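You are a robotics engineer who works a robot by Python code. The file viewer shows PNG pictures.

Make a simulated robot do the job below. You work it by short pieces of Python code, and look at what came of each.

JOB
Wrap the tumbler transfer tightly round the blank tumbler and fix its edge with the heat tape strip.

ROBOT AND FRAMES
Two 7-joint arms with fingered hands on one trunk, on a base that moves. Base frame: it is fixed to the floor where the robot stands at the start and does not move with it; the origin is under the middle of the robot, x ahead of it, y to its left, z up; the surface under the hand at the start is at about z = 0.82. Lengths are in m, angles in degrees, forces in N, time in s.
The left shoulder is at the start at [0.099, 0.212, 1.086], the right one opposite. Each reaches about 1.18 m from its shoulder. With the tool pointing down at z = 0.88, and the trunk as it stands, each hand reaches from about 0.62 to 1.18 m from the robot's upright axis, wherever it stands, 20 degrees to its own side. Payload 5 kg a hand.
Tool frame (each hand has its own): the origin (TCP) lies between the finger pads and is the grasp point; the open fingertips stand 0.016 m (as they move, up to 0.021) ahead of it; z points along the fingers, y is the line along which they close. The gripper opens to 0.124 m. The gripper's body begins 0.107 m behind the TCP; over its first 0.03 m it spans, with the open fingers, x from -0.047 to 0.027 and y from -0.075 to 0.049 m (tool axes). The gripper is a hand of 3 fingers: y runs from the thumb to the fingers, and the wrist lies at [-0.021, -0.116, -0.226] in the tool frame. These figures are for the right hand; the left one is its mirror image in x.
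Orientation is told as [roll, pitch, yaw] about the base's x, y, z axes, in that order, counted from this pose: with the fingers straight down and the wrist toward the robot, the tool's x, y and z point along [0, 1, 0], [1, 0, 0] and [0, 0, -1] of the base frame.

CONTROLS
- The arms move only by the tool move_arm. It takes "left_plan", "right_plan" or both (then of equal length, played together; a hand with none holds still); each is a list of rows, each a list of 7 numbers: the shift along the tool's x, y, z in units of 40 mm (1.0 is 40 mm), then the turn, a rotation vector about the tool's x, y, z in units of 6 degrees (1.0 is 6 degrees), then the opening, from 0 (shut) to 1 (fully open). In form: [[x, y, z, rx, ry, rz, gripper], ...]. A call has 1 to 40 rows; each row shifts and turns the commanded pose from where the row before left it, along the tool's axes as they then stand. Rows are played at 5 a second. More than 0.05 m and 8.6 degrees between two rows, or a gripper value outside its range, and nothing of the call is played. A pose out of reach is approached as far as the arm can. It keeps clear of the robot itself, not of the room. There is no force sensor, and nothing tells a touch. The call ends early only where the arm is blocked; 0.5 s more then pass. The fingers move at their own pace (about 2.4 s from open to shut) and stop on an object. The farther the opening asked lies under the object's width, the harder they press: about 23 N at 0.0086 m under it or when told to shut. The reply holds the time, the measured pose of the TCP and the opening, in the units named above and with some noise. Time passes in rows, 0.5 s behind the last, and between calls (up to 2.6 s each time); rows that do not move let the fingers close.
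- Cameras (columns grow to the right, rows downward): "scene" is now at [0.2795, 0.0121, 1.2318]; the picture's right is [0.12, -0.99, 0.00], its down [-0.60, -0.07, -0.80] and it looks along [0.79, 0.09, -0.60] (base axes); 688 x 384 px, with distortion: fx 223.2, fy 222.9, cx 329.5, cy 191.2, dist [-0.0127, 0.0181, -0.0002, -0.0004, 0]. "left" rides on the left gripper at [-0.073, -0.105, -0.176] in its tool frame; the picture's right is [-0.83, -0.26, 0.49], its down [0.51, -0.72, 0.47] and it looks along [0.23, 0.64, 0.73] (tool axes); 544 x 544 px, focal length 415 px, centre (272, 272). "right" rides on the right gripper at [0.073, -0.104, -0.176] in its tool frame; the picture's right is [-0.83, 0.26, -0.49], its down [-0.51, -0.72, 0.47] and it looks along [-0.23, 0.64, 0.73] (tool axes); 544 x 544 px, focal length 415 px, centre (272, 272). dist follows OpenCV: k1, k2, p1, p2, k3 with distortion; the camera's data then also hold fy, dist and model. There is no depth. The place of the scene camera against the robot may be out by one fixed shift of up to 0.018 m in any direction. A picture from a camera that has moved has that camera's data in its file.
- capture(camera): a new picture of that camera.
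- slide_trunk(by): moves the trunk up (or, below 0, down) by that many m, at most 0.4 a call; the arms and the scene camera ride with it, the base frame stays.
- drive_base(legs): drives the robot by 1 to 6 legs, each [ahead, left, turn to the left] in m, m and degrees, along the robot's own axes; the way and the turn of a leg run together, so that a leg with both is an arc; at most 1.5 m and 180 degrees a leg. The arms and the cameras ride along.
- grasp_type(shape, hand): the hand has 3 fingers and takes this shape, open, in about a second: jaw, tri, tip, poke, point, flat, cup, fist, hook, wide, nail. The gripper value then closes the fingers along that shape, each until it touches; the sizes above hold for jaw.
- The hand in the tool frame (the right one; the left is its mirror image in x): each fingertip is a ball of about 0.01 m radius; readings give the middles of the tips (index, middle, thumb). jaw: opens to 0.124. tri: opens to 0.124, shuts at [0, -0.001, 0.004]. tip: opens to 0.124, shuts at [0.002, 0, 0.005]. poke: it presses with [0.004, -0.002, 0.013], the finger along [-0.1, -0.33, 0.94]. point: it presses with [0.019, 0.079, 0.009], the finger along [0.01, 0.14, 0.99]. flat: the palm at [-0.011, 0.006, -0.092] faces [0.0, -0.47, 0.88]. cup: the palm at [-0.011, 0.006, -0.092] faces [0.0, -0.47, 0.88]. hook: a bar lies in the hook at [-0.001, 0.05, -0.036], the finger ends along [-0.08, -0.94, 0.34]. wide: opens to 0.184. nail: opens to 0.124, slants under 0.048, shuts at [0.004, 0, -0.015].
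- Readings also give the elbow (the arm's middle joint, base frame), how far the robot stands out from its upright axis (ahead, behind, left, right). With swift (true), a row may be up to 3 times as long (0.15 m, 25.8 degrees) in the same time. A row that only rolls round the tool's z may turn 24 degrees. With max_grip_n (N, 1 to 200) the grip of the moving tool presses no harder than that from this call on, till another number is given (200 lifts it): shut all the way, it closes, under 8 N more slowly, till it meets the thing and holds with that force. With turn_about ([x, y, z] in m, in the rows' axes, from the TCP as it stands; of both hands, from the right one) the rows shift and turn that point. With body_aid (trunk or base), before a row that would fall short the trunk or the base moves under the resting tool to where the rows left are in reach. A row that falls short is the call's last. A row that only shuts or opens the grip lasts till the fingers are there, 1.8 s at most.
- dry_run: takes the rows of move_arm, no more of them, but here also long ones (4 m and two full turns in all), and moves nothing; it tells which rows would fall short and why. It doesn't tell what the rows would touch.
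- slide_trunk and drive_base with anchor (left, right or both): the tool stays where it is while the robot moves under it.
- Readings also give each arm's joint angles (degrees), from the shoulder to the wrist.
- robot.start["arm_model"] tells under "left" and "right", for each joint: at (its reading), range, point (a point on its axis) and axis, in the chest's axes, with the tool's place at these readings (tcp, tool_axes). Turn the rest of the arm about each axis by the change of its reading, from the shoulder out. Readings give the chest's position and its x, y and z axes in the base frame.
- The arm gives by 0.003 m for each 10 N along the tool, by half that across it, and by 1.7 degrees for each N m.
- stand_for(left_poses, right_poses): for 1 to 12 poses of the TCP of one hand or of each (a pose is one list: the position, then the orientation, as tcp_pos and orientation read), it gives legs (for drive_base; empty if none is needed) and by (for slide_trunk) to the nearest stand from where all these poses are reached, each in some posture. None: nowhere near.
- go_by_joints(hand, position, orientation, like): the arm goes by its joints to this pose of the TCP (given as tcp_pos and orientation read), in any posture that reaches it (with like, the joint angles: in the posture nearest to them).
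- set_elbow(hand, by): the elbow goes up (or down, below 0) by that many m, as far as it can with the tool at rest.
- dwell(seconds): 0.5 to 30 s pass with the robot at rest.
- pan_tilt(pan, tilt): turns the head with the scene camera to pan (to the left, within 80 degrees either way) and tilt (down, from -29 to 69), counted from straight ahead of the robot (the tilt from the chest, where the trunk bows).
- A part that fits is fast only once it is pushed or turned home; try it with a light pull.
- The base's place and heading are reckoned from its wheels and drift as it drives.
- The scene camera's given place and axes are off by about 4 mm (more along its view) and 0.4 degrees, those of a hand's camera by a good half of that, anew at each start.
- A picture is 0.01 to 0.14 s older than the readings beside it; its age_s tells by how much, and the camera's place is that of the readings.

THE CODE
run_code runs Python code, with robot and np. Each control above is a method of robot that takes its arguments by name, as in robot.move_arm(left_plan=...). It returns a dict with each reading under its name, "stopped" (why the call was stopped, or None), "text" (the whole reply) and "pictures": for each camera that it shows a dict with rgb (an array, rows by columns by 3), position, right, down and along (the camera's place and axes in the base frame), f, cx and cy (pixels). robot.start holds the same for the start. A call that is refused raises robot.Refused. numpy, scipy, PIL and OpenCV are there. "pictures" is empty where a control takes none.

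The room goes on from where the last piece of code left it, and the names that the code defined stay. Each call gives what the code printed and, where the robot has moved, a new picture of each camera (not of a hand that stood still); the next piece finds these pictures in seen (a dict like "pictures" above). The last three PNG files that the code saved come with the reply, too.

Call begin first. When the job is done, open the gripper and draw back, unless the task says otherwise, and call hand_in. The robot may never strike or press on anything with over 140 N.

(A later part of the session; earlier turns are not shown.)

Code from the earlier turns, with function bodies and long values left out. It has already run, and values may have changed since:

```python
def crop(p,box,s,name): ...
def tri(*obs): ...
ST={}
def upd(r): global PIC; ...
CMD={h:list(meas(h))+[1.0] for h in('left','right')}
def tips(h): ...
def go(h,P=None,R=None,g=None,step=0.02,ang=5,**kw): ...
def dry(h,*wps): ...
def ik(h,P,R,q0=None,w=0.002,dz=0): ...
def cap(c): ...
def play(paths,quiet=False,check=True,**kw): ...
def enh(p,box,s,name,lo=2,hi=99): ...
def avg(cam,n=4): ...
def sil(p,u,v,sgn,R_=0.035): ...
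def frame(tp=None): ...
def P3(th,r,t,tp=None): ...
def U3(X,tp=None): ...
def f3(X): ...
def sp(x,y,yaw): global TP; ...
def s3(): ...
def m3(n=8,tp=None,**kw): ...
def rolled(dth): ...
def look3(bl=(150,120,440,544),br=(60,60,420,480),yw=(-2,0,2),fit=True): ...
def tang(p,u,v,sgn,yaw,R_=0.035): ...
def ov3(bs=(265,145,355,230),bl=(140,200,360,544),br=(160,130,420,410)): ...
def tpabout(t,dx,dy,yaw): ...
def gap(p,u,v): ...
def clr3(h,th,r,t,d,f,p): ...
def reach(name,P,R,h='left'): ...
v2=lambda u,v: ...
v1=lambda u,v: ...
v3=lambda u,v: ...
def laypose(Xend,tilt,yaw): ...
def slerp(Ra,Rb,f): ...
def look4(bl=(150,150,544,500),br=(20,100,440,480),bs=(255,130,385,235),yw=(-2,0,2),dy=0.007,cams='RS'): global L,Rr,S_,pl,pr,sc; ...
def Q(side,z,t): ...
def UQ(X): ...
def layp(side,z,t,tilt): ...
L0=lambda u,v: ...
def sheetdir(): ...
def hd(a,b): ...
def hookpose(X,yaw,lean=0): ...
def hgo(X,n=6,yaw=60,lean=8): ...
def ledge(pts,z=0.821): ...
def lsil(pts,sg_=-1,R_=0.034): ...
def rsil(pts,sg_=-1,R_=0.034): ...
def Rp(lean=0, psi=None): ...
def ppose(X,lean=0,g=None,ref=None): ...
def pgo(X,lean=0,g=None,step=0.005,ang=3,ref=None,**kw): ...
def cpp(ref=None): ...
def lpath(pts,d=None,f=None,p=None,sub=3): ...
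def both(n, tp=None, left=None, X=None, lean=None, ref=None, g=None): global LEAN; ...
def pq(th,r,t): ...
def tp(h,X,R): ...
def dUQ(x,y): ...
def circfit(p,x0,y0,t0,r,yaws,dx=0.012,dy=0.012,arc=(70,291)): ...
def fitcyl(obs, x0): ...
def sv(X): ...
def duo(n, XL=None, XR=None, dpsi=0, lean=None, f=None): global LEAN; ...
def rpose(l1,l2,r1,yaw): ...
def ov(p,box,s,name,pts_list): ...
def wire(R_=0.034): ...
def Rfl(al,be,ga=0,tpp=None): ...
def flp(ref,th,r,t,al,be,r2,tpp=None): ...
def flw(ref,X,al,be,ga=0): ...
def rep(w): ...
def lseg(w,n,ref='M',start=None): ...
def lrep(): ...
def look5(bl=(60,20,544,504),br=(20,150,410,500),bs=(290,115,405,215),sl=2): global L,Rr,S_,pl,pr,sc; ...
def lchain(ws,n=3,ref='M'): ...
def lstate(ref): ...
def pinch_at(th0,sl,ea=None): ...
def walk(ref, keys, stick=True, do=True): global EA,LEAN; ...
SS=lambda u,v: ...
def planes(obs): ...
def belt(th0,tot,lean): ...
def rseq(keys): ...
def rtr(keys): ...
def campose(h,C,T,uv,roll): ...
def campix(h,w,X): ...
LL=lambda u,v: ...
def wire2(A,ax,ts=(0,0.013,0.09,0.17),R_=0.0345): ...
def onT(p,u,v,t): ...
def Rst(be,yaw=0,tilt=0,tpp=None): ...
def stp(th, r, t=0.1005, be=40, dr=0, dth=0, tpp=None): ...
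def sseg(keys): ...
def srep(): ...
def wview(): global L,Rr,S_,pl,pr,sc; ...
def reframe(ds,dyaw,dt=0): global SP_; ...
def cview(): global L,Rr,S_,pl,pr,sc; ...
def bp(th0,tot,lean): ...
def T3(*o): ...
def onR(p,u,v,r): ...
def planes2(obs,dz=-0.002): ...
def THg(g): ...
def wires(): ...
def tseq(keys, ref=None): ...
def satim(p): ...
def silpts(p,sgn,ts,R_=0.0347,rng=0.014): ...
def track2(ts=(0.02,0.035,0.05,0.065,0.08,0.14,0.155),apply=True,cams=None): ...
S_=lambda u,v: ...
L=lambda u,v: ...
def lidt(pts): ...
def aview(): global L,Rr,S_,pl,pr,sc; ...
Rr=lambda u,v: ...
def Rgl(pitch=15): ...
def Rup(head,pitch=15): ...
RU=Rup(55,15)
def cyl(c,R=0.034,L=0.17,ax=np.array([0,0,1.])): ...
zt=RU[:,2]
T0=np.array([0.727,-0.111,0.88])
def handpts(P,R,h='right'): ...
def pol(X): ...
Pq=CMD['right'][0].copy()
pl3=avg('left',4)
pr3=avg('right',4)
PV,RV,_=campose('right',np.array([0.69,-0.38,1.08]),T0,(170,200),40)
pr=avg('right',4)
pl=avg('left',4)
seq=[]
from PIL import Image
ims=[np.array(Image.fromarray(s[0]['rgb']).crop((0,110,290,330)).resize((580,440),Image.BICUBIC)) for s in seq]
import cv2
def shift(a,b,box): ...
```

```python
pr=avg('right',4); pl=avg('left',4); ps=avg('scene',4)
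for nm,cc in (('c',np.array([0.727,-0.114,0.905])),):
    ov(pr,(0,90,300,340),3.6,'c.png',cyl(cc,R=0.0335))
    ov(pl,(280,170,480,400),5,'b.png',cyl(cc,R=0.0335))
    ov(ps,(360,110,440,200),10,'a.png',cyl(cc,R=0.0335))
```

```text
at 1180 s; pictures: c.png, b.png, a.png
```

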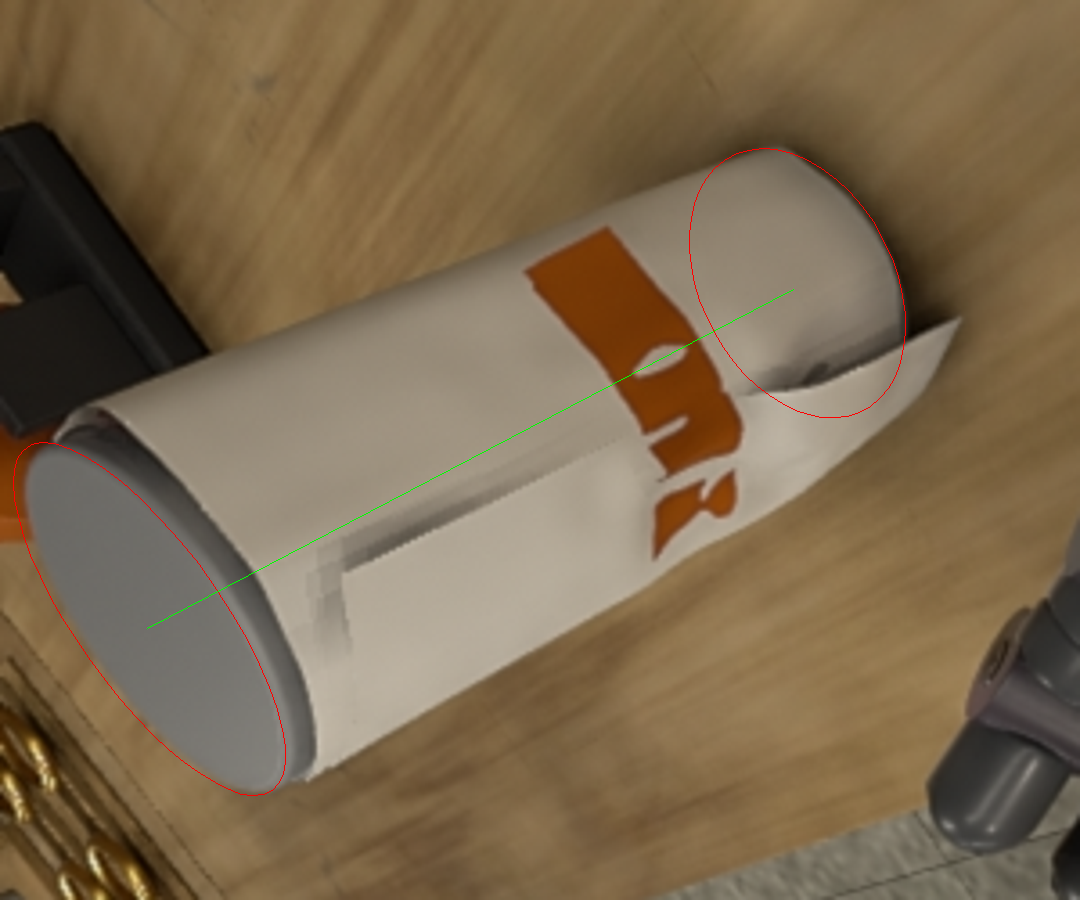

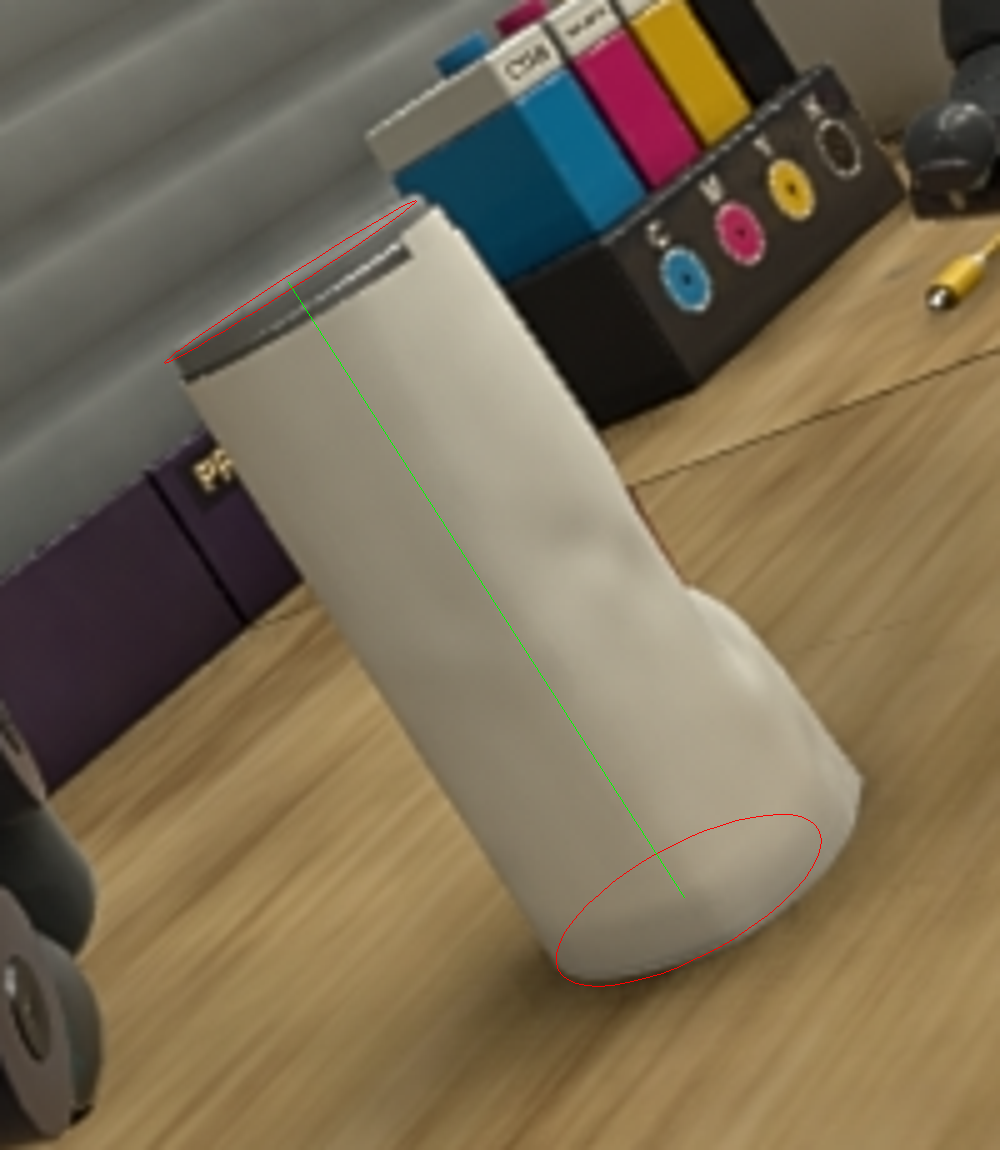

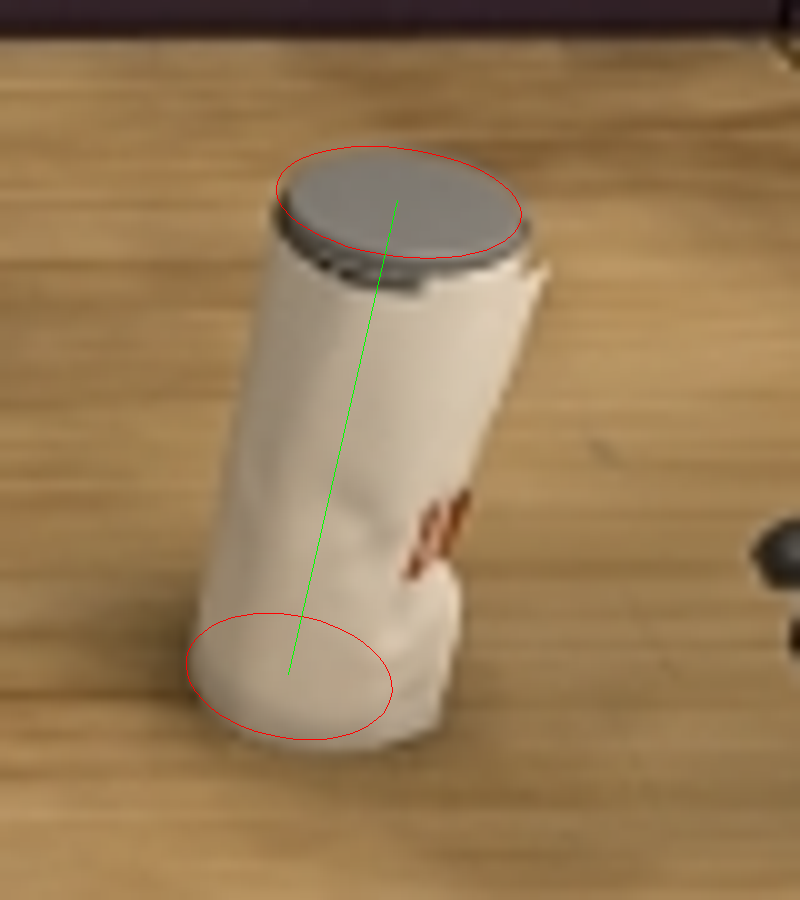

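```python
r=go('right',np.array([0.62,-0.21,0.96]),Rup(55,35),0.3)
r=upd(robot.grasp_type(shape='poke',hand='right')); CMD['right'][2]=1.0
print(ST['right_fingertips'])
cT=np.array([0.727,-0.114,0])
for head in (40,55,70):
  for pitch in (35,45):
    R=Rup(head,pitch); a=np.radians(-130)
    B=cT+0.047*np.array([np.cos(a),np.sin(a),0])+[0,0,0.836]
    P=B-R@np.array(ST['right_fingertips'][0])
    print(head,pitch,P,ik('right',P,R)[:3],(np.array(ST['right_fingertips'])@R.T+P).round(3).tolist())
```

```text
right P [ 0.6192 -0.2128  0.9602] o [ 54.6   0.  -35.2] gap 0.039 err mm [-0.8 -2.8  0.2] deg 0.4 q [46.6, 64.5, -10.2, 127.7, 41.5, -52.9, 100.0] elb [ 0.064 -0.547  0.943]
[[0.0036, 0.0034, 0.0046], [-0.0131, -0.0048, -0.0504], [0.0147, 0.0, -0.0461]]
40 35 [ 0.6901 -0.1511  0.8357] (array([ 50.,  41., -22., 120.,   8., -64., 109.]), np.float64(0.0), np.float64(0.0)) [[0.697, -0.15, 0.836], [0.65, -0.179, 0.854], [0.668, -0.17, 0.874]]
40 45 [ 0.6902 -0.1511  0.8367] (array([ 57.,  43., -27., 120.,  13., -74., 105.]), np.float64(0.0), np.float64(0.0)) [[0.697, -0.15, 0.836], [0.653, -0.176, 0.863], [0.673, -0.165, 0.88]]
55 35 [ 0.6907 -0.1528  0.8357] (array([ 51.,  48., -22., 116.,  28., -49.,  95.]), np.float64(0.0), np.float64(0.0)) [[0.697, -0.15, 0.836], [0.659, -0.19, 0.854], [0.674, -0.177, 0.874]]
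55 45 [ 0.6907 -0.1528  0.8367] (array([ 57.,  49., -26., 116.,  29., -60.,  92.]), np.float64(0.0), np.float64(0.0)) [[0.697, -0.15, 0.836], [0.661, -0.187, 0.863], [0.678, -0.171, 0.88]]
70 35 [ 0.6916 -0.1543  0.8357] (array([ 55.,  53., -26., 109.,  54., -39.,  72.]), np.float64(0.0), np.float64(0.0)) [[0.697, -0.15, 0.836], [0.67, -0.199, 0.854], [0.682, -0.182, 0.874]]
70 45 [ 0.6916 -0.1543  0.8367] (array([ 60.,  53., -27., 110.,  49., -50.,  72.]), np.float64(0.0), np.float64(0.0)) [[0.697, -0.15, 0.836], [0.672, -0.195, 0.863], [0.684, -0.175, 0.88]]
at 1185 s; pictures: scene, right
```

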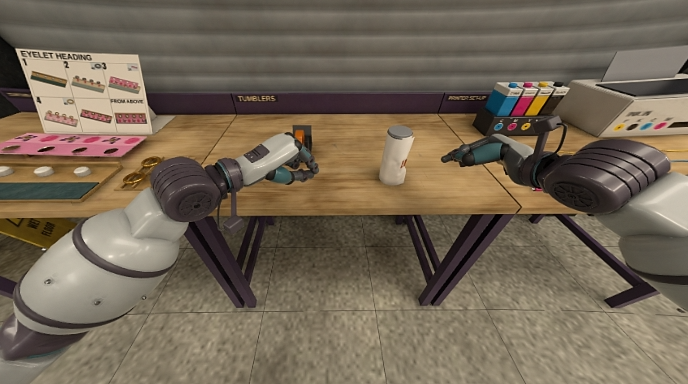

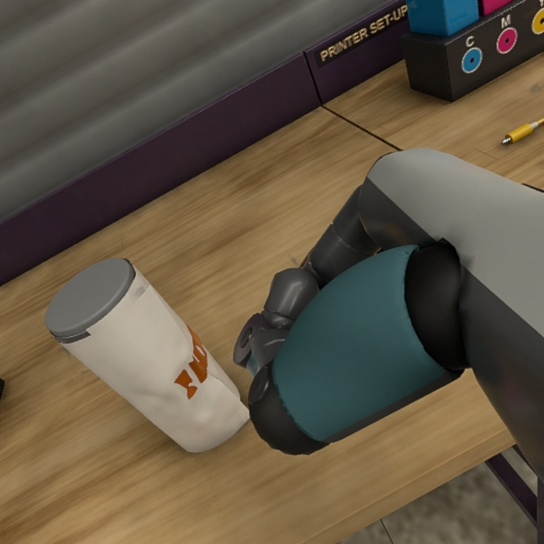

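```python
RP=Rup(50,42); tipo=np.array([0.0036,0.0034,0.0046])
def PB(r_,a,z): 
    a=np.radians(a); return cT+r_*np.array([np.cos(a),np.sin(a),0])+[0,0,z]-RP@tipo
r=go('right',PB(0.085,-138,0.88),RP,1.0)
r=go('right',PB(0.068,-138,0.837),RP,1.0,step=0.01)
print(tips('right'))
pl=avg('left',4); pr=avg('right',4)
crop(pl,(300,170,544,400),4.5,'b.png')
```

```text
right P [ 0.6558 -0.1752  0.8796] o [ 48.2  -0.2 -40. ] gap 0.0001 err mm [-1.7 -2.  -0.8] deg 0.3 q [53.5, 52.9, -21.7, 123.7, 26.8, -63.5, 100.5] elb [ 0.114 -0.492  0.874]
right P [ 0.6691 -0.1634  0.8374] o [ 48.2  -0.2 -40. ] gap 0.0001 err mm [-1.  -1.6 -0. ] deg 0.3 q [52.6, 50.1, -24.1, 120.5, 22.7, -60.5, 100.5] elb [ 0.115 -0.476  0.85 ]
[[ 0.674  -0.1608  0.8377]
 [ 0.633  -0.1999  0.8657]
 [ 0.6455 -0.1844  0.8763]]
at 1188 s; pictures: scene, right, b.png
```

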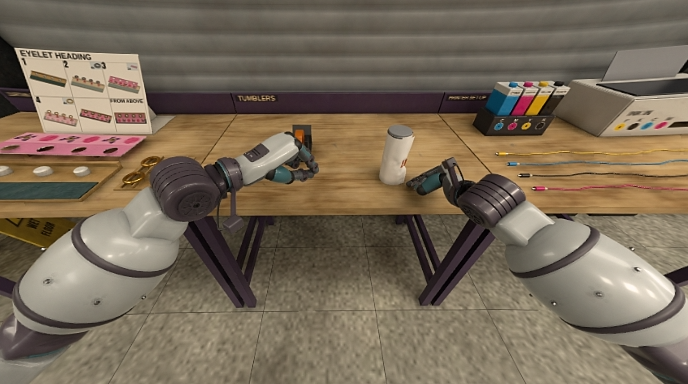

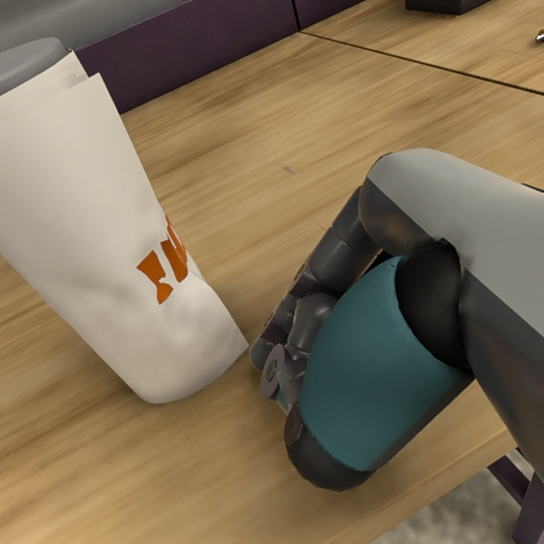

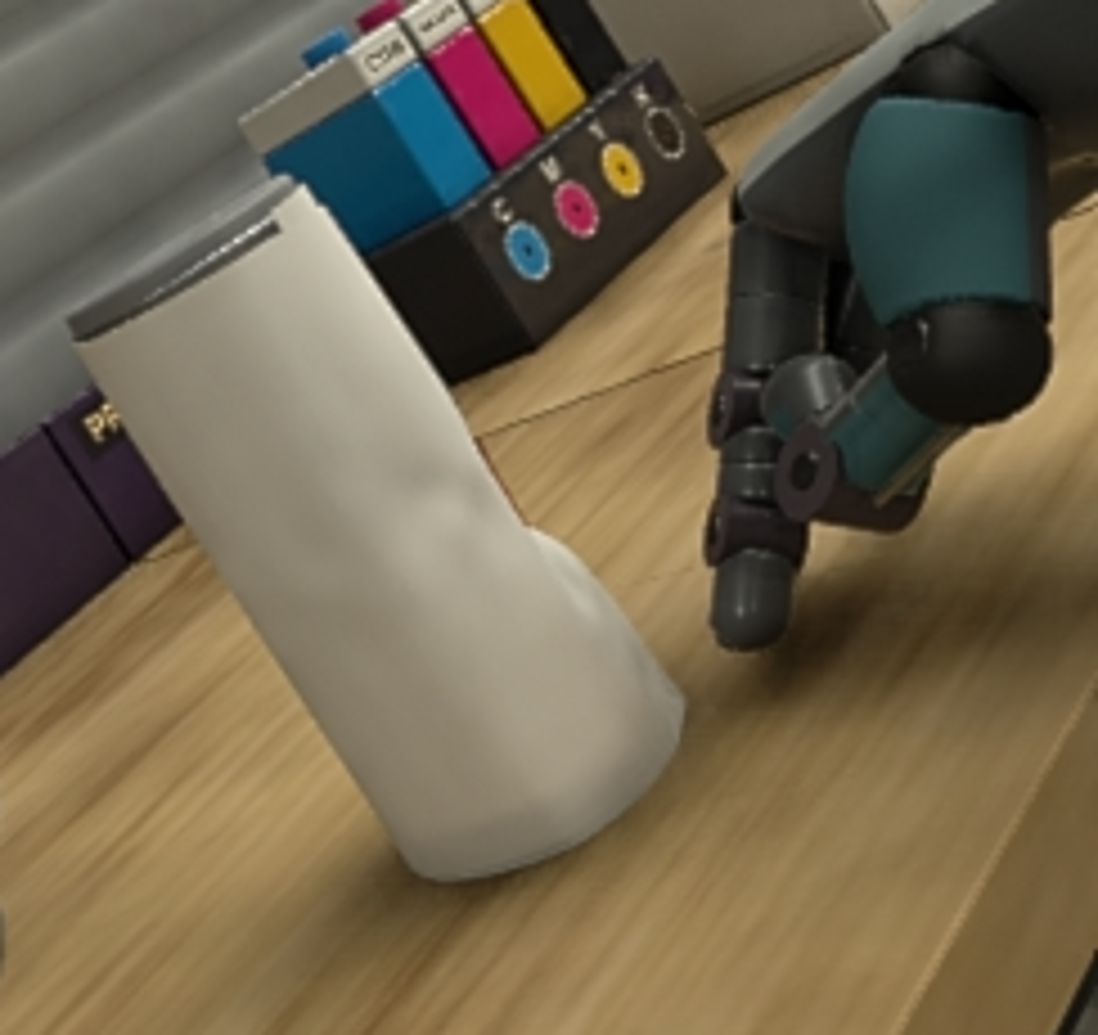

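```python
r=go('right',PB(0.054,-135,0.8345),RP,1.0,step=0.003)
r=go('right',PB(0.046,-130,0.8345),RP,1.0,step=0.002)
t=tips('right')[0]; print(t,np.linalg.norm((t-cT)[:2]))
pl=avg('left',4); pr=avg('right',4)
crop(pl,(300,170,544,400),4.5,'b.png'); crop(pr,(100,200,400,480),3.6,'c.png')
```

```text
right P [ 0.6805 -0.1567  0.8354] o [ 48.2  -0.2 -40.1] gap 0.0001 err mm [-1.9 -2.3  0.5] deg 0.3 q [54.2, 48.3, -25.1, 118.9, 22.2, -61.0, 99.7] elb [ 0.127 -0.466  0.848]
right P [ 0.6899 -0.1537  0.8332] o [ 47.9  -0.3 -40.1] gap 0.0001 err mm [-1.1 -2.1 -1.7] deg 0.3 q [55.2, 47.4, -25.6, 117.8, 22.1, -61.0, 99.1] elb [ 0.134 -0.463  0.841]
[ 0.6949 -0.151   0.8335] 0.04898189740904765
at 1190 s; pictures: scene, right, b.png, c.png
```

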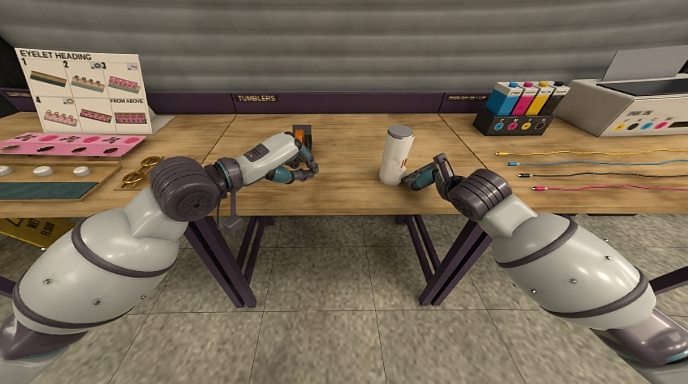

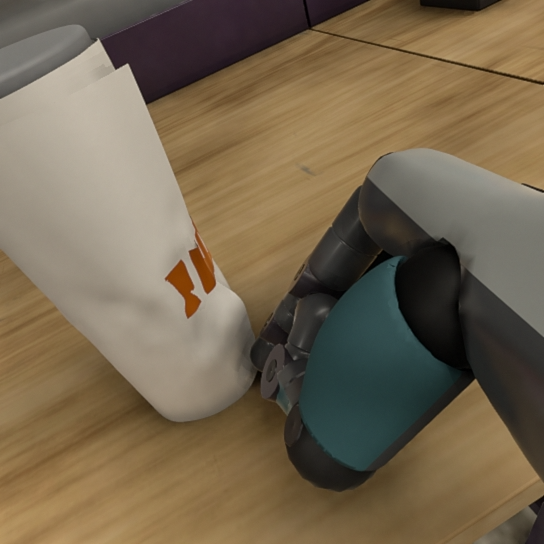

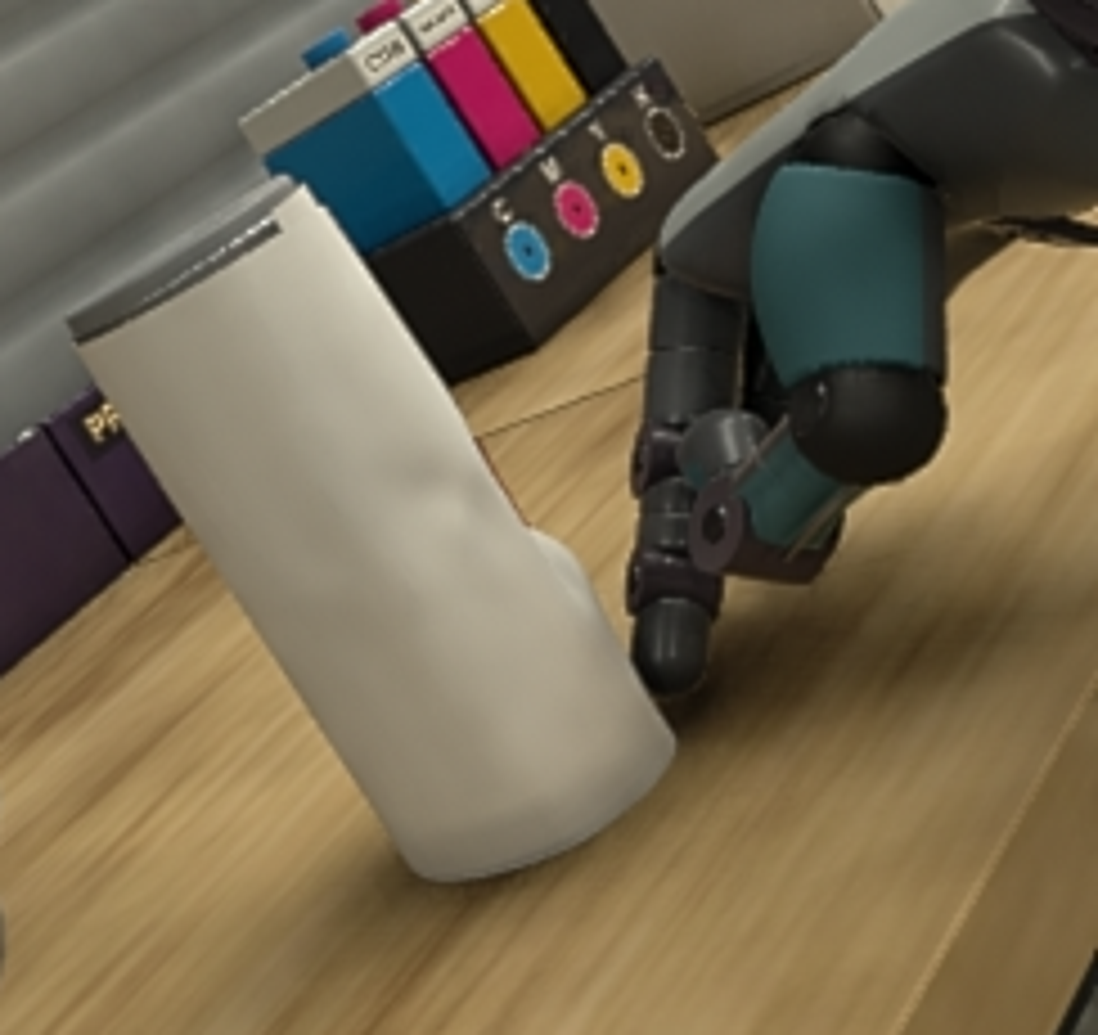

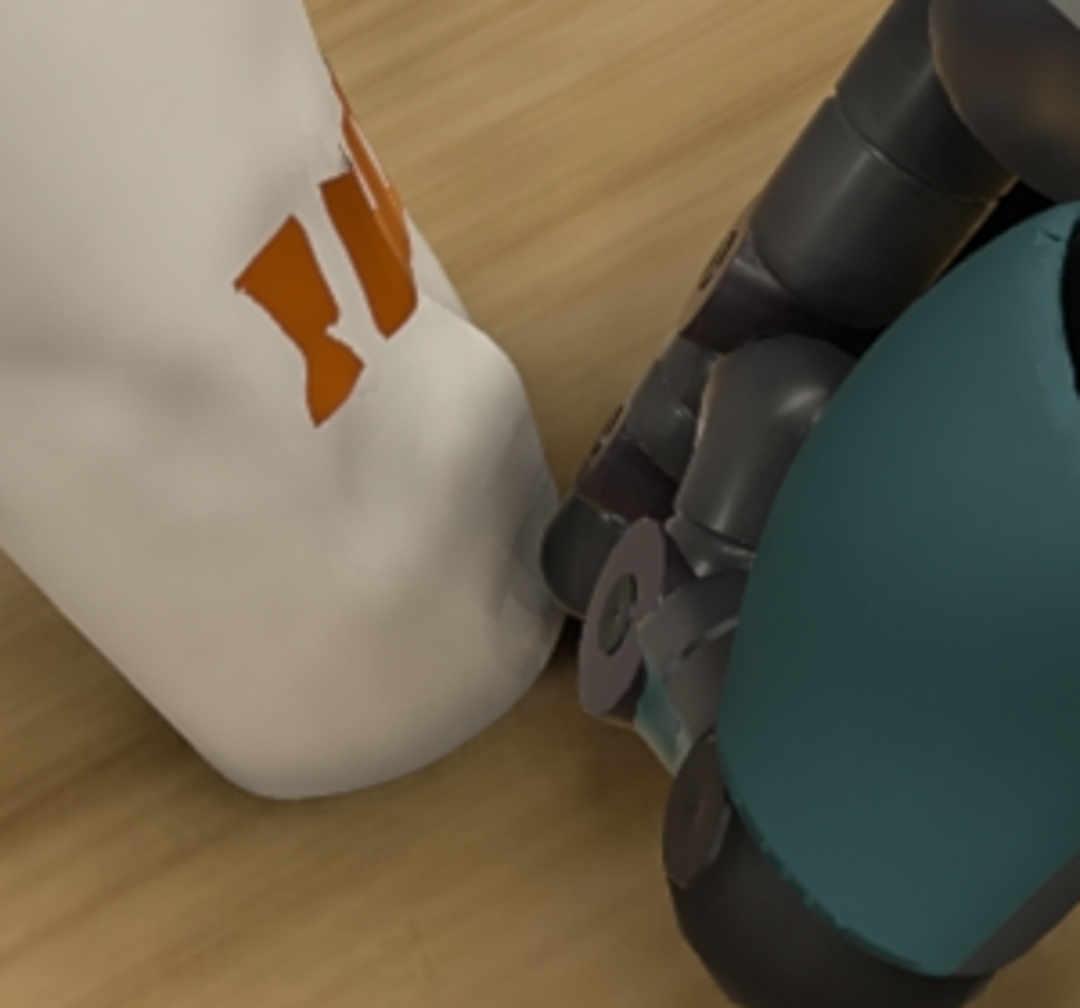

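```python
r=go('right',PB(0.0435,-126,0.8355),RP,1.0,step=0.0012)
t=tips('right')[0]; print(t,np.linalg.norm((t-cT)[:2]))
pl1=avg('left',4)
r=go('right',PB(0.056,-128,0.836),RP,1.0,step=0.002)
r=go('right',PB(0.085,-130,0.86),RP,1.0,step=0.01)
pl=avg('left',4); pr=avg('right',4)
crop(pl1,(300,170,544,400),4.5,'a.png');crop(pl,(300,170,544,400),4.5,'b.png'); crop(pr,(60,160,360,440),3.6,'c.png')
```

```text
right P [ 0.6944 -0.1541  0.8362] o [ 48.1  -0.3 -40.1] gap 0.0001 err mm [-0.7 -2.6  0.3] deg 0.3 q [55.6, 47.1, -25.7, 117.3, 22.3, -61.0, 98.8] elb [ 0.141 -0.458  0.845]
[ 0.6994 -0.1514  0.8365] 0.046504770568791653
right P [ 0.6854 -0.1613  0.8353] o [ 48.1  -0.3 -40.1] gap 0.0001 err mm [-0.7 -0.9 -1.1] deg 0.3 q [54.6, 48.7, -25.2, 118.2, 22.8, -60.4, 99.5] elb [ 0.129 -0.467  0.849]
right P [ 0.6637 -0.1812  0.8614] o [ 48.1  -0.3 -40.2] gap 0.0001 err mm [-2.4  0.2  1. ] deg 0.4 q [52.5, 52.7, -22.0, 121.7, 26.1, -60.9, 100.0] elb [ 0.111 -0.492  0.871]
at 1194 s; pictures: scene, right, a.png, b.png, c.png
```

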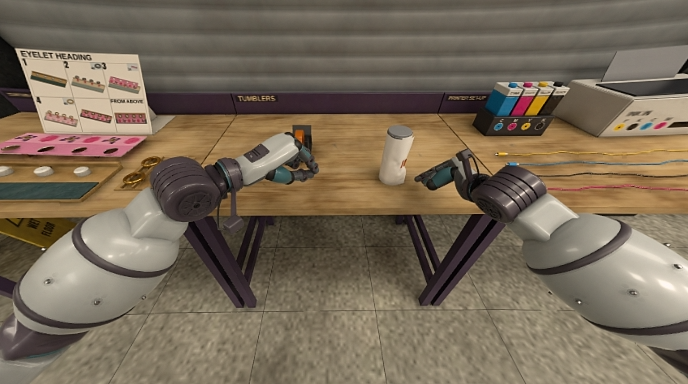

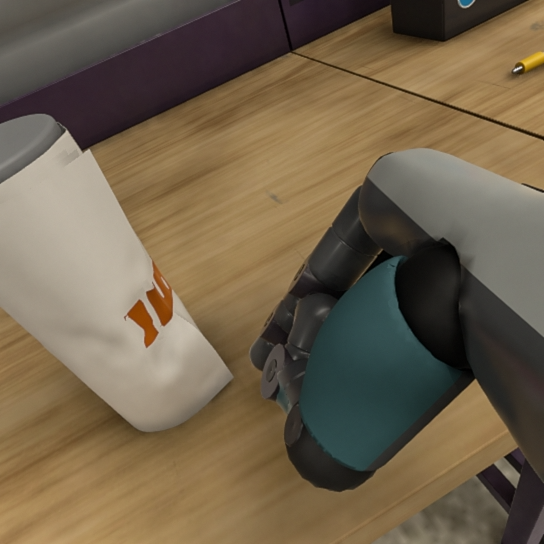

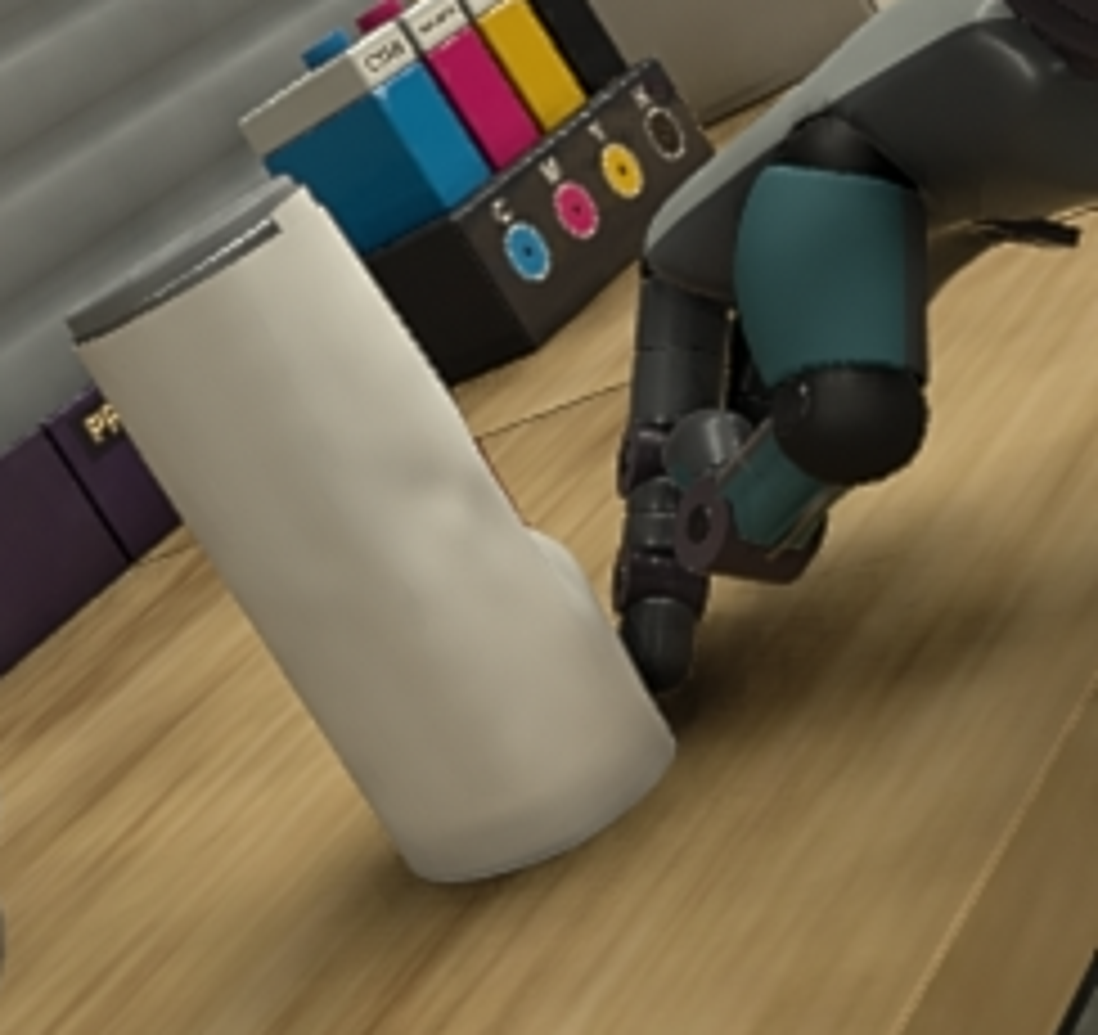

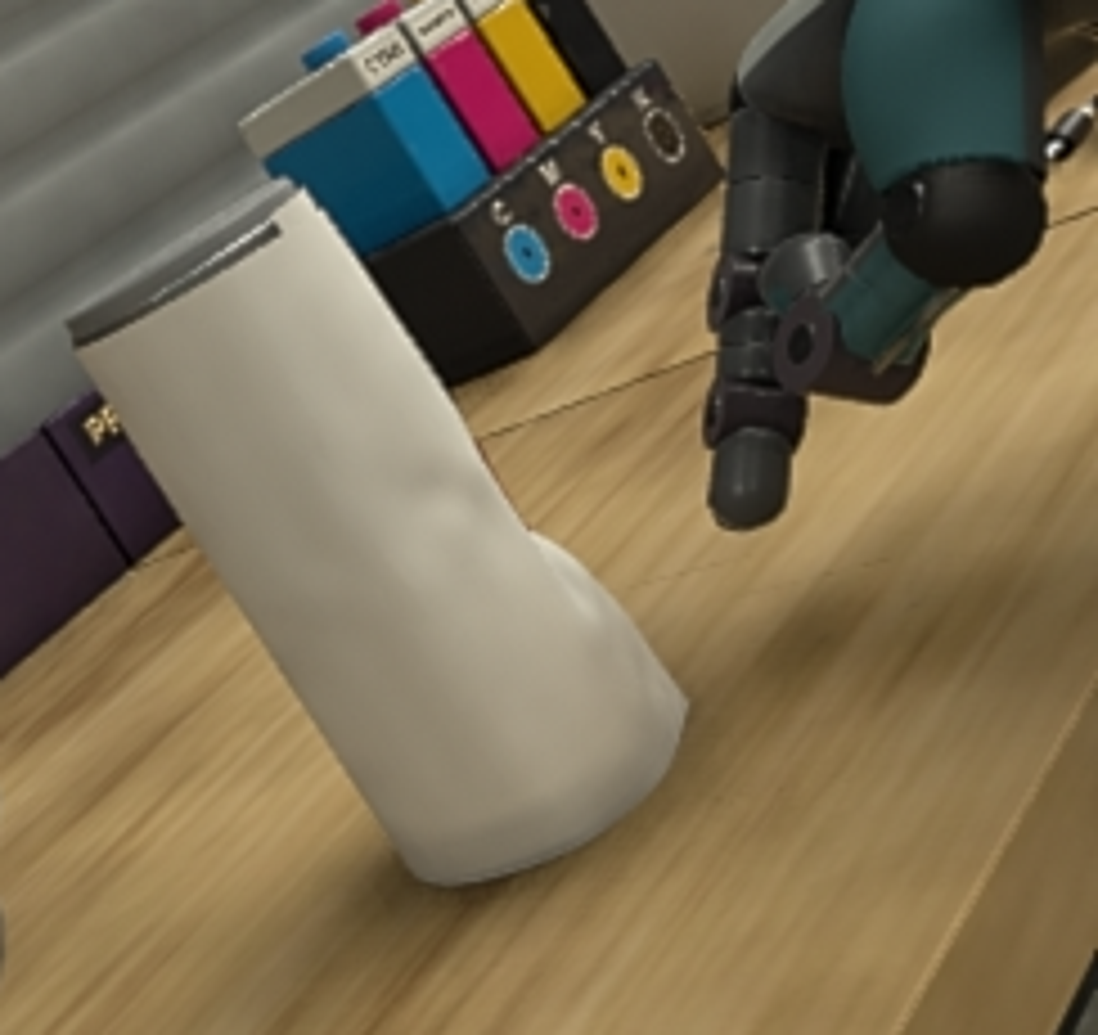

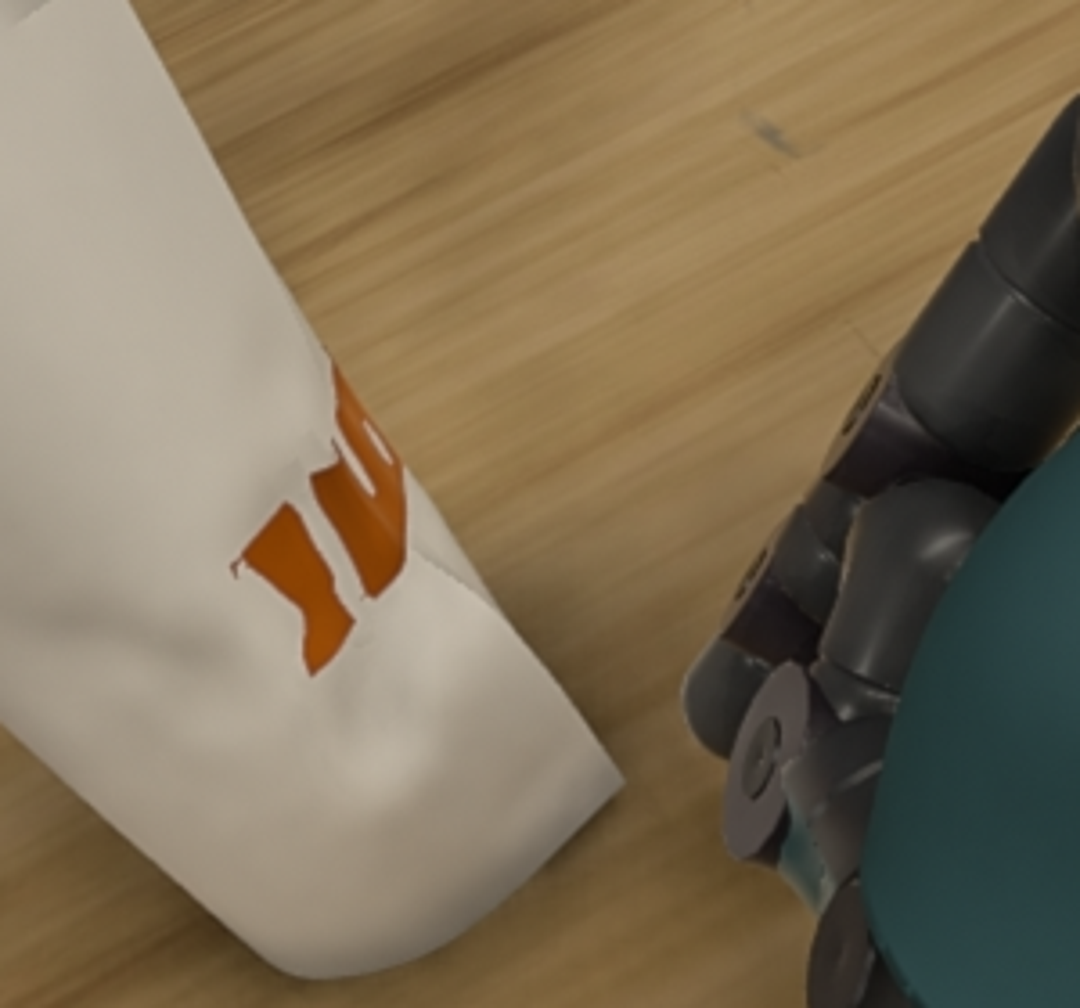

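```python
T1=np.array([0.705,-0.145,0.86])
res=[]
for az in (-85,-70,-55):
  for d in (0.20,0.25):
    for z in (0.96,1.0,1.04):
      C=np.array([0.727+d*np.cos(np.radians(az)),-0.114+d*np.sin(np.radians(az)),z])
      for uv in ((150,200),(230,130),(120,300),(330,90)):
        for roll in range(-60,121,20):
            P,R,g=campose('right',C,T1,uv,roll)
            hp=handpts(P,R)
            if hp[:,2].min()<0.845: continue
            seg=np.array([P+R[:,2]*s for s in (0.015,-0.03,-0.08,-0.13)])
            dd=np.linalg.norm((seg-cT)[:,:2],axis=1).min()
            if dd<0.10: continue
            q,e,a,pts=ik('right',P,R)
            if e<1 and a<1 and pts[-3:,2].min()>0.89: res.append((az,d,z,uv,roll,P.round(3),q,round(dd,3),hp[:,2].min().round(3),pts[-2].round(2)))
for x in res: print(x)
```

```text
0.964]), array([  77.,   38.,  -20.,   73.,  121., -113.,   74.]), np.float64(0.132), np.float64(0.855), array([ 0.7, -0.4,  1. ]))
(-85, 0.25, 0.96, (120, 300), 100, array([ 0.64 , -0.181,  0.914]), array([  75.,   40.,  -17.,   78.,  110., -113.,  143.]), np.float64(0.1), np.float64(0.847), array([ 0.67, -0.41,  1.02]))
(-85, 0.25, 1.0, (150, 200), 80, array([ 0.636, -0.184,  0.952]), array([  74.,   38.,  -11.,   79.,  110., -113.,  129.]), np.float64(0.107), np.float64(0.863), array([ 0.67, -0.42,  1.03]))
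(-85, 0.25, 1.04, (150, 200), 40, array([ 0.621, -0.229,  0.926]), array([  80.,   45.,  -24.,   73.,  108., -113.,   85.]), np.float64(0.152), np.float64(0.861), array([ 0.68, -0.45,  1.04]))
(-85, 0.25, 1.04, (150, 200), 60, array([ 0.626, -0.207,  0.952]), array([  78.,   43.,  -19.,   78.,  109., -113.,  111.]), np.float64(0.13), np.float64(0.883), array([ 0.67, -0.43,  1.06]))
(-85, 0.25, 1.04, (150, 200), 80, array([ 0.643, -0.186,  0.974]), array([  77.,   40.,  -14.,   81.,  108., -113.,  136.]), np.float64(0.102), np.float64(0.904), array([ 0.67, -0.41,  1.09]))
(-85, 0.25, 1.04, (230, 130), 20, array([ 0.61 , -0.225,  0.947]), array([  82.,   45.,  -30.,   67.,  121., -113.,   68.]), np.float64(0.161), np.float64(0.852), array([ 0.7 , -0.45,  1.01]))
(-85, 0.25, 1.04, (230, 130), 40, array([ 0.622, -0.2  ,  0.974]), array([  75.,   39.,  -13.,   75.,  115., -113.,   97.]), np.float64(0.132), np.float64(0.872), array([ 0.68, -0.44,  1.03]))
(-85, 0.25, 1.04, (120, 300), 60, array([ 0.639, -0.227,  0.912]), array([  78.,   44.,  -20.,   80.,   96., -113.,  109.]), np.float64(0.134), np.float64(0.847), array([ 0.67, -0.42,  1.07]))
(-85, 0.25, 1.04, (120, 300), 80, array([ 0.639, -0.209,  0.934]), array([  81.,   46.,  -24.,   82.,  103., -113.,  133.]), np.float64(0.119), np.float64(0.865), array([ 0.67, -0.4 ,  1.1 ]))
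(-85, 0.25, 1.04, (330, 90), -20, array([ 0.595, -0.248,  0.939]), array([ 107.,   48.,  -83.,   54.,  150., -113.,   20.]), np.float64(0.182), np.float64(0.852), array([ 0.75, -0.45,  0.97]))
(-85, 0.25, 1.04, (330, 90), 0, array([ 0.601, -0.219,  0.973]), array([  84.,   44.,  -35.,   64.,  134., -113.,   58.]), np.float64(0.163), np.float64(0.857), array([ 0.72, -0.45,  0.98]))
(-70, 0.2, 1.0, (150, 200), 60, array([ 0.636, -0.17 ,  0.936]), array([  94.,   46.,  -49.,   69.,  123., -113.,  111.]), np.float64(0.105), np.float64(0.862), array([ 0.73, -0.38,  1.04]))
(-70, 0.2, 1.04, (150, 200), 20, array([ 0.637, -0.223,  0.915]), array([ 103.,   46.,  -63.,   61.,  118., -113.,   66.]), np.float64(0.14), np.float64(0.851), array([ 0.76, -0.4 ,  1.05]))
(-70, 0.2, 1.04, (150, 200), 40, array([ 0.635, -0.197,  0.938]), array([ 100.,   48.,  -56.,   67.,  119., -113.,   93.]), np.float64(0.122), np.float64(0.873), array([ 0.74, -0.39,  1.07]))
(-70, 0.2, 1.04, (230, 130), 0, array([ 0.624, -0.214,  0.94 ]), array([ 111.,   46.,  -82.,   55.,  138., -113.,   50.]), np.float64(0.144), np.float64(0.855), array([ 0.77, -0.4 ,  1.02]))
(-70, 0.2, 1.04, (230, 130), 20, array([ 0.63 , -0.184,  0.963]), array([  97.,   46.,  -54.,   64.,  129., -113.,   83.]), np.float64(0.12), np.float64(0.877), array([ 0.75, -0.4 ,  1.04]))
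(-70, 0.2, 1.04, (120, 300), 60, array([ 0.648, -0.2  ,  0.917]), array([  99.,   48.,  -54.,   73.,  108., -113.,  113.]), np.float64(0.11), np.float64(0.849), array([ 0.73, -0.36,  1.1 ]))
(-70, 0.2, 1.04, (330, 90), -20, array([ 0.617, -0.2  ,  0.97 ]), array([ 117.,   44.,  -99.,   54.,  159., -113.,   41.]), np.float64(0.134), np.float64(0.857), array([ 0.77, -0.4 ,  1.  ]))
(-70, 0.2, 1.04, (330, 90), 0, array([ 0.634, -0.165,  0.992]), array([  89.,   41.,  -40.,   64.,  133., -113.,   83.]), np.float64(0.106), np.float64(0.875), array([ 0.74, -0.39,  1.02]))
(-70, 0.25, 1.0, (150, 200), 60, array([ 0.65 , -0.214,  0.949]), array([ 103.,   48.,  -67.,   58.,  136., -113.,   94.]), np.float64(0.12), np.float64(0.857), array([ 0.75, -0.43,  1.03]))
(-70, 0.25, 1.0, (230, 130), 40, array([ 0.65 , -0.207,  0.974]), array([ 100.,   46.,  -63.,   56.,  146., -113.,   83.]), np.float64(0.117), np.float64(0.856), array([ 0.75, -0.44,  0.99]))
(-70, 0.25, 1.0, (120, 300), 80, array([ 0.66 , -0.212,  0.929]), array([ 104.,   48.,  -64.,   63.,  125., -113.,  117.]), np.float64(0.11), np.float64(0.86), array([ 0.75, -0.41,  1.06]))
(-70, 0.25, 1.0, (330, 90), 20, array([ 0.66 , -0.194,  1.005]), array([  88.,   40.,  -37.,   57.,  143., -113.,   89.]), np.float64(0.101), np.float64(0.862), array([ 0.75, -0.43,  0.97]))
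(-70, 0.25, 1.04, (150, 200), 20, array([ 0.653, -0.259,  0.923]), array([ 113.,   44.,  -83.,   48.,  132., -113.,   48.]), np.float64(0.159), np.float64(0.856), array([ 0.78, -0.45,  1.03]))
(-70, 0.25, 1.04, (150, 200), 40, array([ 0.649, -0.238,  0.95 ]), array([ 109.,   48.,  -73.,   56.,  131., -113.,   76.]), np.float64(0.14), np.float64(0.88), array([ 0.76, -0.44,  1.05]))
(-70, 0.25, 1.04, (150, 200), 60, array([ 0.657, -0.214,  0.973]), array([ 104.,   48.,  -62.,   62.,  130., -113.,  104.]), np.float64(0.114), np.float64(0.899), array([ 0.75, -0.43,  1.08]))
(-70, 0.25, 1.04, (230, 130), 20, array([ 0.643, -0.23 ,  0.975]), array([ 115.,   47.,  -90.,   52.,  152., -113.,   60.]), np.float64(0.14), np.float64(0.87), array([ 0.77, -0.45,  1.02]))
(-70, 0.25, 1.04, (230, 130), 40, array([ 0.659, -0.202,  0.998]), array([  97.,   46.,  -50.,   60.,  135., -113.,   96.]), np.float64(0.105), np.float64(0.893), array([ 0.75, -0.43,  1.05]))
(-70, 0.25, 1.04, (120, 300), 40, array([ 0.67 , -0.251,  0.908]), array([  99.,   46.,  -52.,   59.,  107., -113.,   78.]), np.float64(0.14), np.float64(0.846), array([ 0.75, -0.44,  1.06]))
(-70, 0.25, 1.04, (120, 300), 60, array([ 0.663, -0.235,  0.931]), array([ 103.,   48.,  -59.,   63.,  114., -113.,  101.]), np.float64(0.128), np.float64(0.862), array([ 0.75, -0.42,  1.09]))
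(-70, 0.25, 1.04, (120, 300), 80, array([ 0.666, -0.216,  0.951]), array([ 108.,   49.,  -66.,   65.,  122., -113.,  124.]), np.float64(0.109), np.float64(0.882), array([ 0.75, -0.4 ,  1.11]))
(-70, 0.25, 1.04, (330, 90), 0, array([ 0.644, -0.216,  1.007]), array([ 111.,   46.,  -86.,   52.,  162., -113.,   58.]), np.float64(0.13), np.float64(0.875), array([ 0.77, -0.44,  1.  ]))
(-55, 0.2, 1.0, (150, 200), 40, array([ 0.65 , -0.196,  0.939]), array([ 132.,   36., -129.,   49.,  160., -113.,   68.]), np.float64(0.111), np.float64(0.86), array([ 0.81, -0.37,  1.04]))
(-55, 0.2, 1.0, (120, 300), 60, array([ 0.659, -0.197,  0.915]), array([ 123.,   41., -101.,   56.,  133., -113.,   97.]), np.float64(0.103), np.float64(0.846), array([ 0.8 , -0.35,  1.07]))
(-55, 0.2, 1.04, (150, 200), 0, array([ 0.666, -0.245,  0.916]), array([ 131.,   28., -140.,   36.,  160., -113.,   24.]), np.float64(0.144), np.float64(0.852), array([ 0.84, -0.38,  1.04]))
(-55, 0.2, 1.04, (150, 200), 20, array([ 0.657, -0.222,  0.94 ]), array([ 130.,   37., -120.,   47.,  147., -113.,   55.]), np.float64(0.126), np.float64(0.876), array([ 0.81, -0.38,  1.07]))
(-55, 0.2, 1.04, (150, 200), 40, array([ 0.658, -0.194,  0.96 ]), array([ 127.,   41., -107.,   54.,  143., -113.,   85.]), np.float64(0.102), np.float64(0.892), array([ 0.8 , -0.36,  1.09]))
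(-55, 0.2, 1.04, (120, 300), 40, array([ 0.671, -0.221,  0.918]), array([ 119.,   43.,  -88.,   56.,  118., -113.,   83.]), np.float64(0.115), np.float64(0.85), array([ 0.79, -0.36,  1.09]))
(-55, 0.25, 1.04, (120, 300), 40, array([ 0.696, -0.252,  0.929]), array([ 128.,   35., -118.,   38.,  142., -113.,   62.]), np.float64(0.132), np.float64(0.862), array([ 0.83, -0.41,  1.08]))
(-55, 0.25, 1.04, (120, 300), 60, array([ 0.692, -0.234,  0.951]), array([ 134.,   34., -128.,   44.,  150., -113.,   83.]), np.float64(0.115), np.float64(0.881), array([ 0.82, -0.39,  1.11]))
(-55, 0.25, 1.04, (330, 90), 120, array([ 0.877, -0.144,  0.912]), array([ 121.,  -10.,   85.,   40.,  -57., -113.,  157.]), np.float64(0.121), np.float64(0.859), array([ 0.86, -0.27,  1.13]))
at 1194 s; pictures: none, as the robot has not moved
```

```python
C=np.array([0.727+0.24*np.cos(np.radians(-80)),-0.114+0.24*np.sin(np.radians(-80)),1.04])
PV,RV,_=campose('right',C,T1,(130,260),62)
print(PV,handpts(PV,RV)[:,2].min(),ik('right',PV,RV)[:3])
r=go('right',np.array([0.63,-0.225,0.94]),RP,1.0)
dry('right',(PV,RV,1.0))
```

```text
[ 0.6398 -0.2121  0.9332] 0.866568000883298 (array([  85.,   46.,  -31.,   76.,  107., -113.,  112.]), np.float64(0.0), np.float64(0.0))
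right P [ 0.6288 -0.2246  0.9407] o [ 48.1  -0.3 -40.2] gap 0.0001 err mm [-1.2  0.4  0.7] deg 0.4 q [51.9, 63.0, -14.9, 127.1, 37.1, -62.3, 101.2] elb [ 0.086 -0.541  0.94 ]
every row is in reach
right fingertips at the last pose, as now bent (base frame): [[0.564, -0.078, 0.93], [0.543, -0.135, 0.947], [0.564, -0.131, 0.942]]
at 1196 s; pictures: scene, right
```

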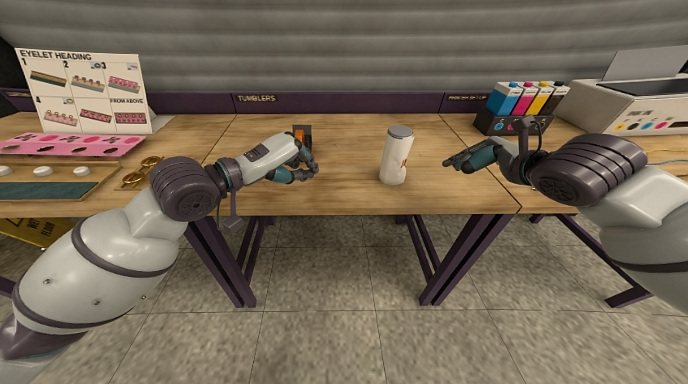

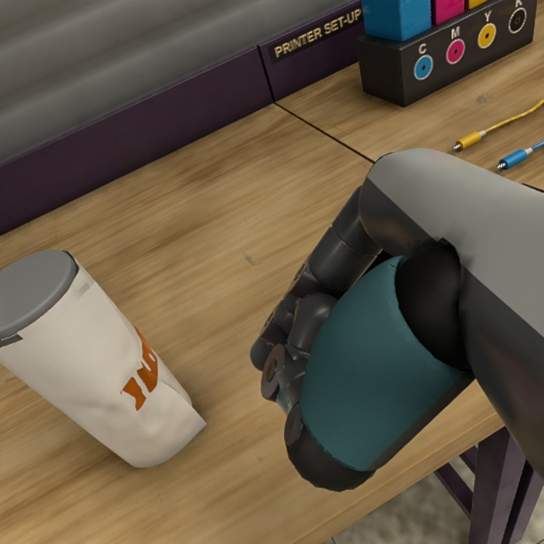

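```python
r=go('right',PV,RV,1.0)
pr=avg('right',5)
crop(pr,(0,170,220,370),5,'c.png')
```

```text
right P [ 0.6387 -0.2144  0.9327] o [ -58.6   75.7 -136.7] gap 0.0001 err mm [-1.1 -2.2 -0.5] deg 0.7 q [89.5, 51.3, -42.0, 76.5, 113.1, -106.8, 110.1] elb [ 0.261 -0.479  0.991]
at 1200 s; pictures: scene, right, c.png
```

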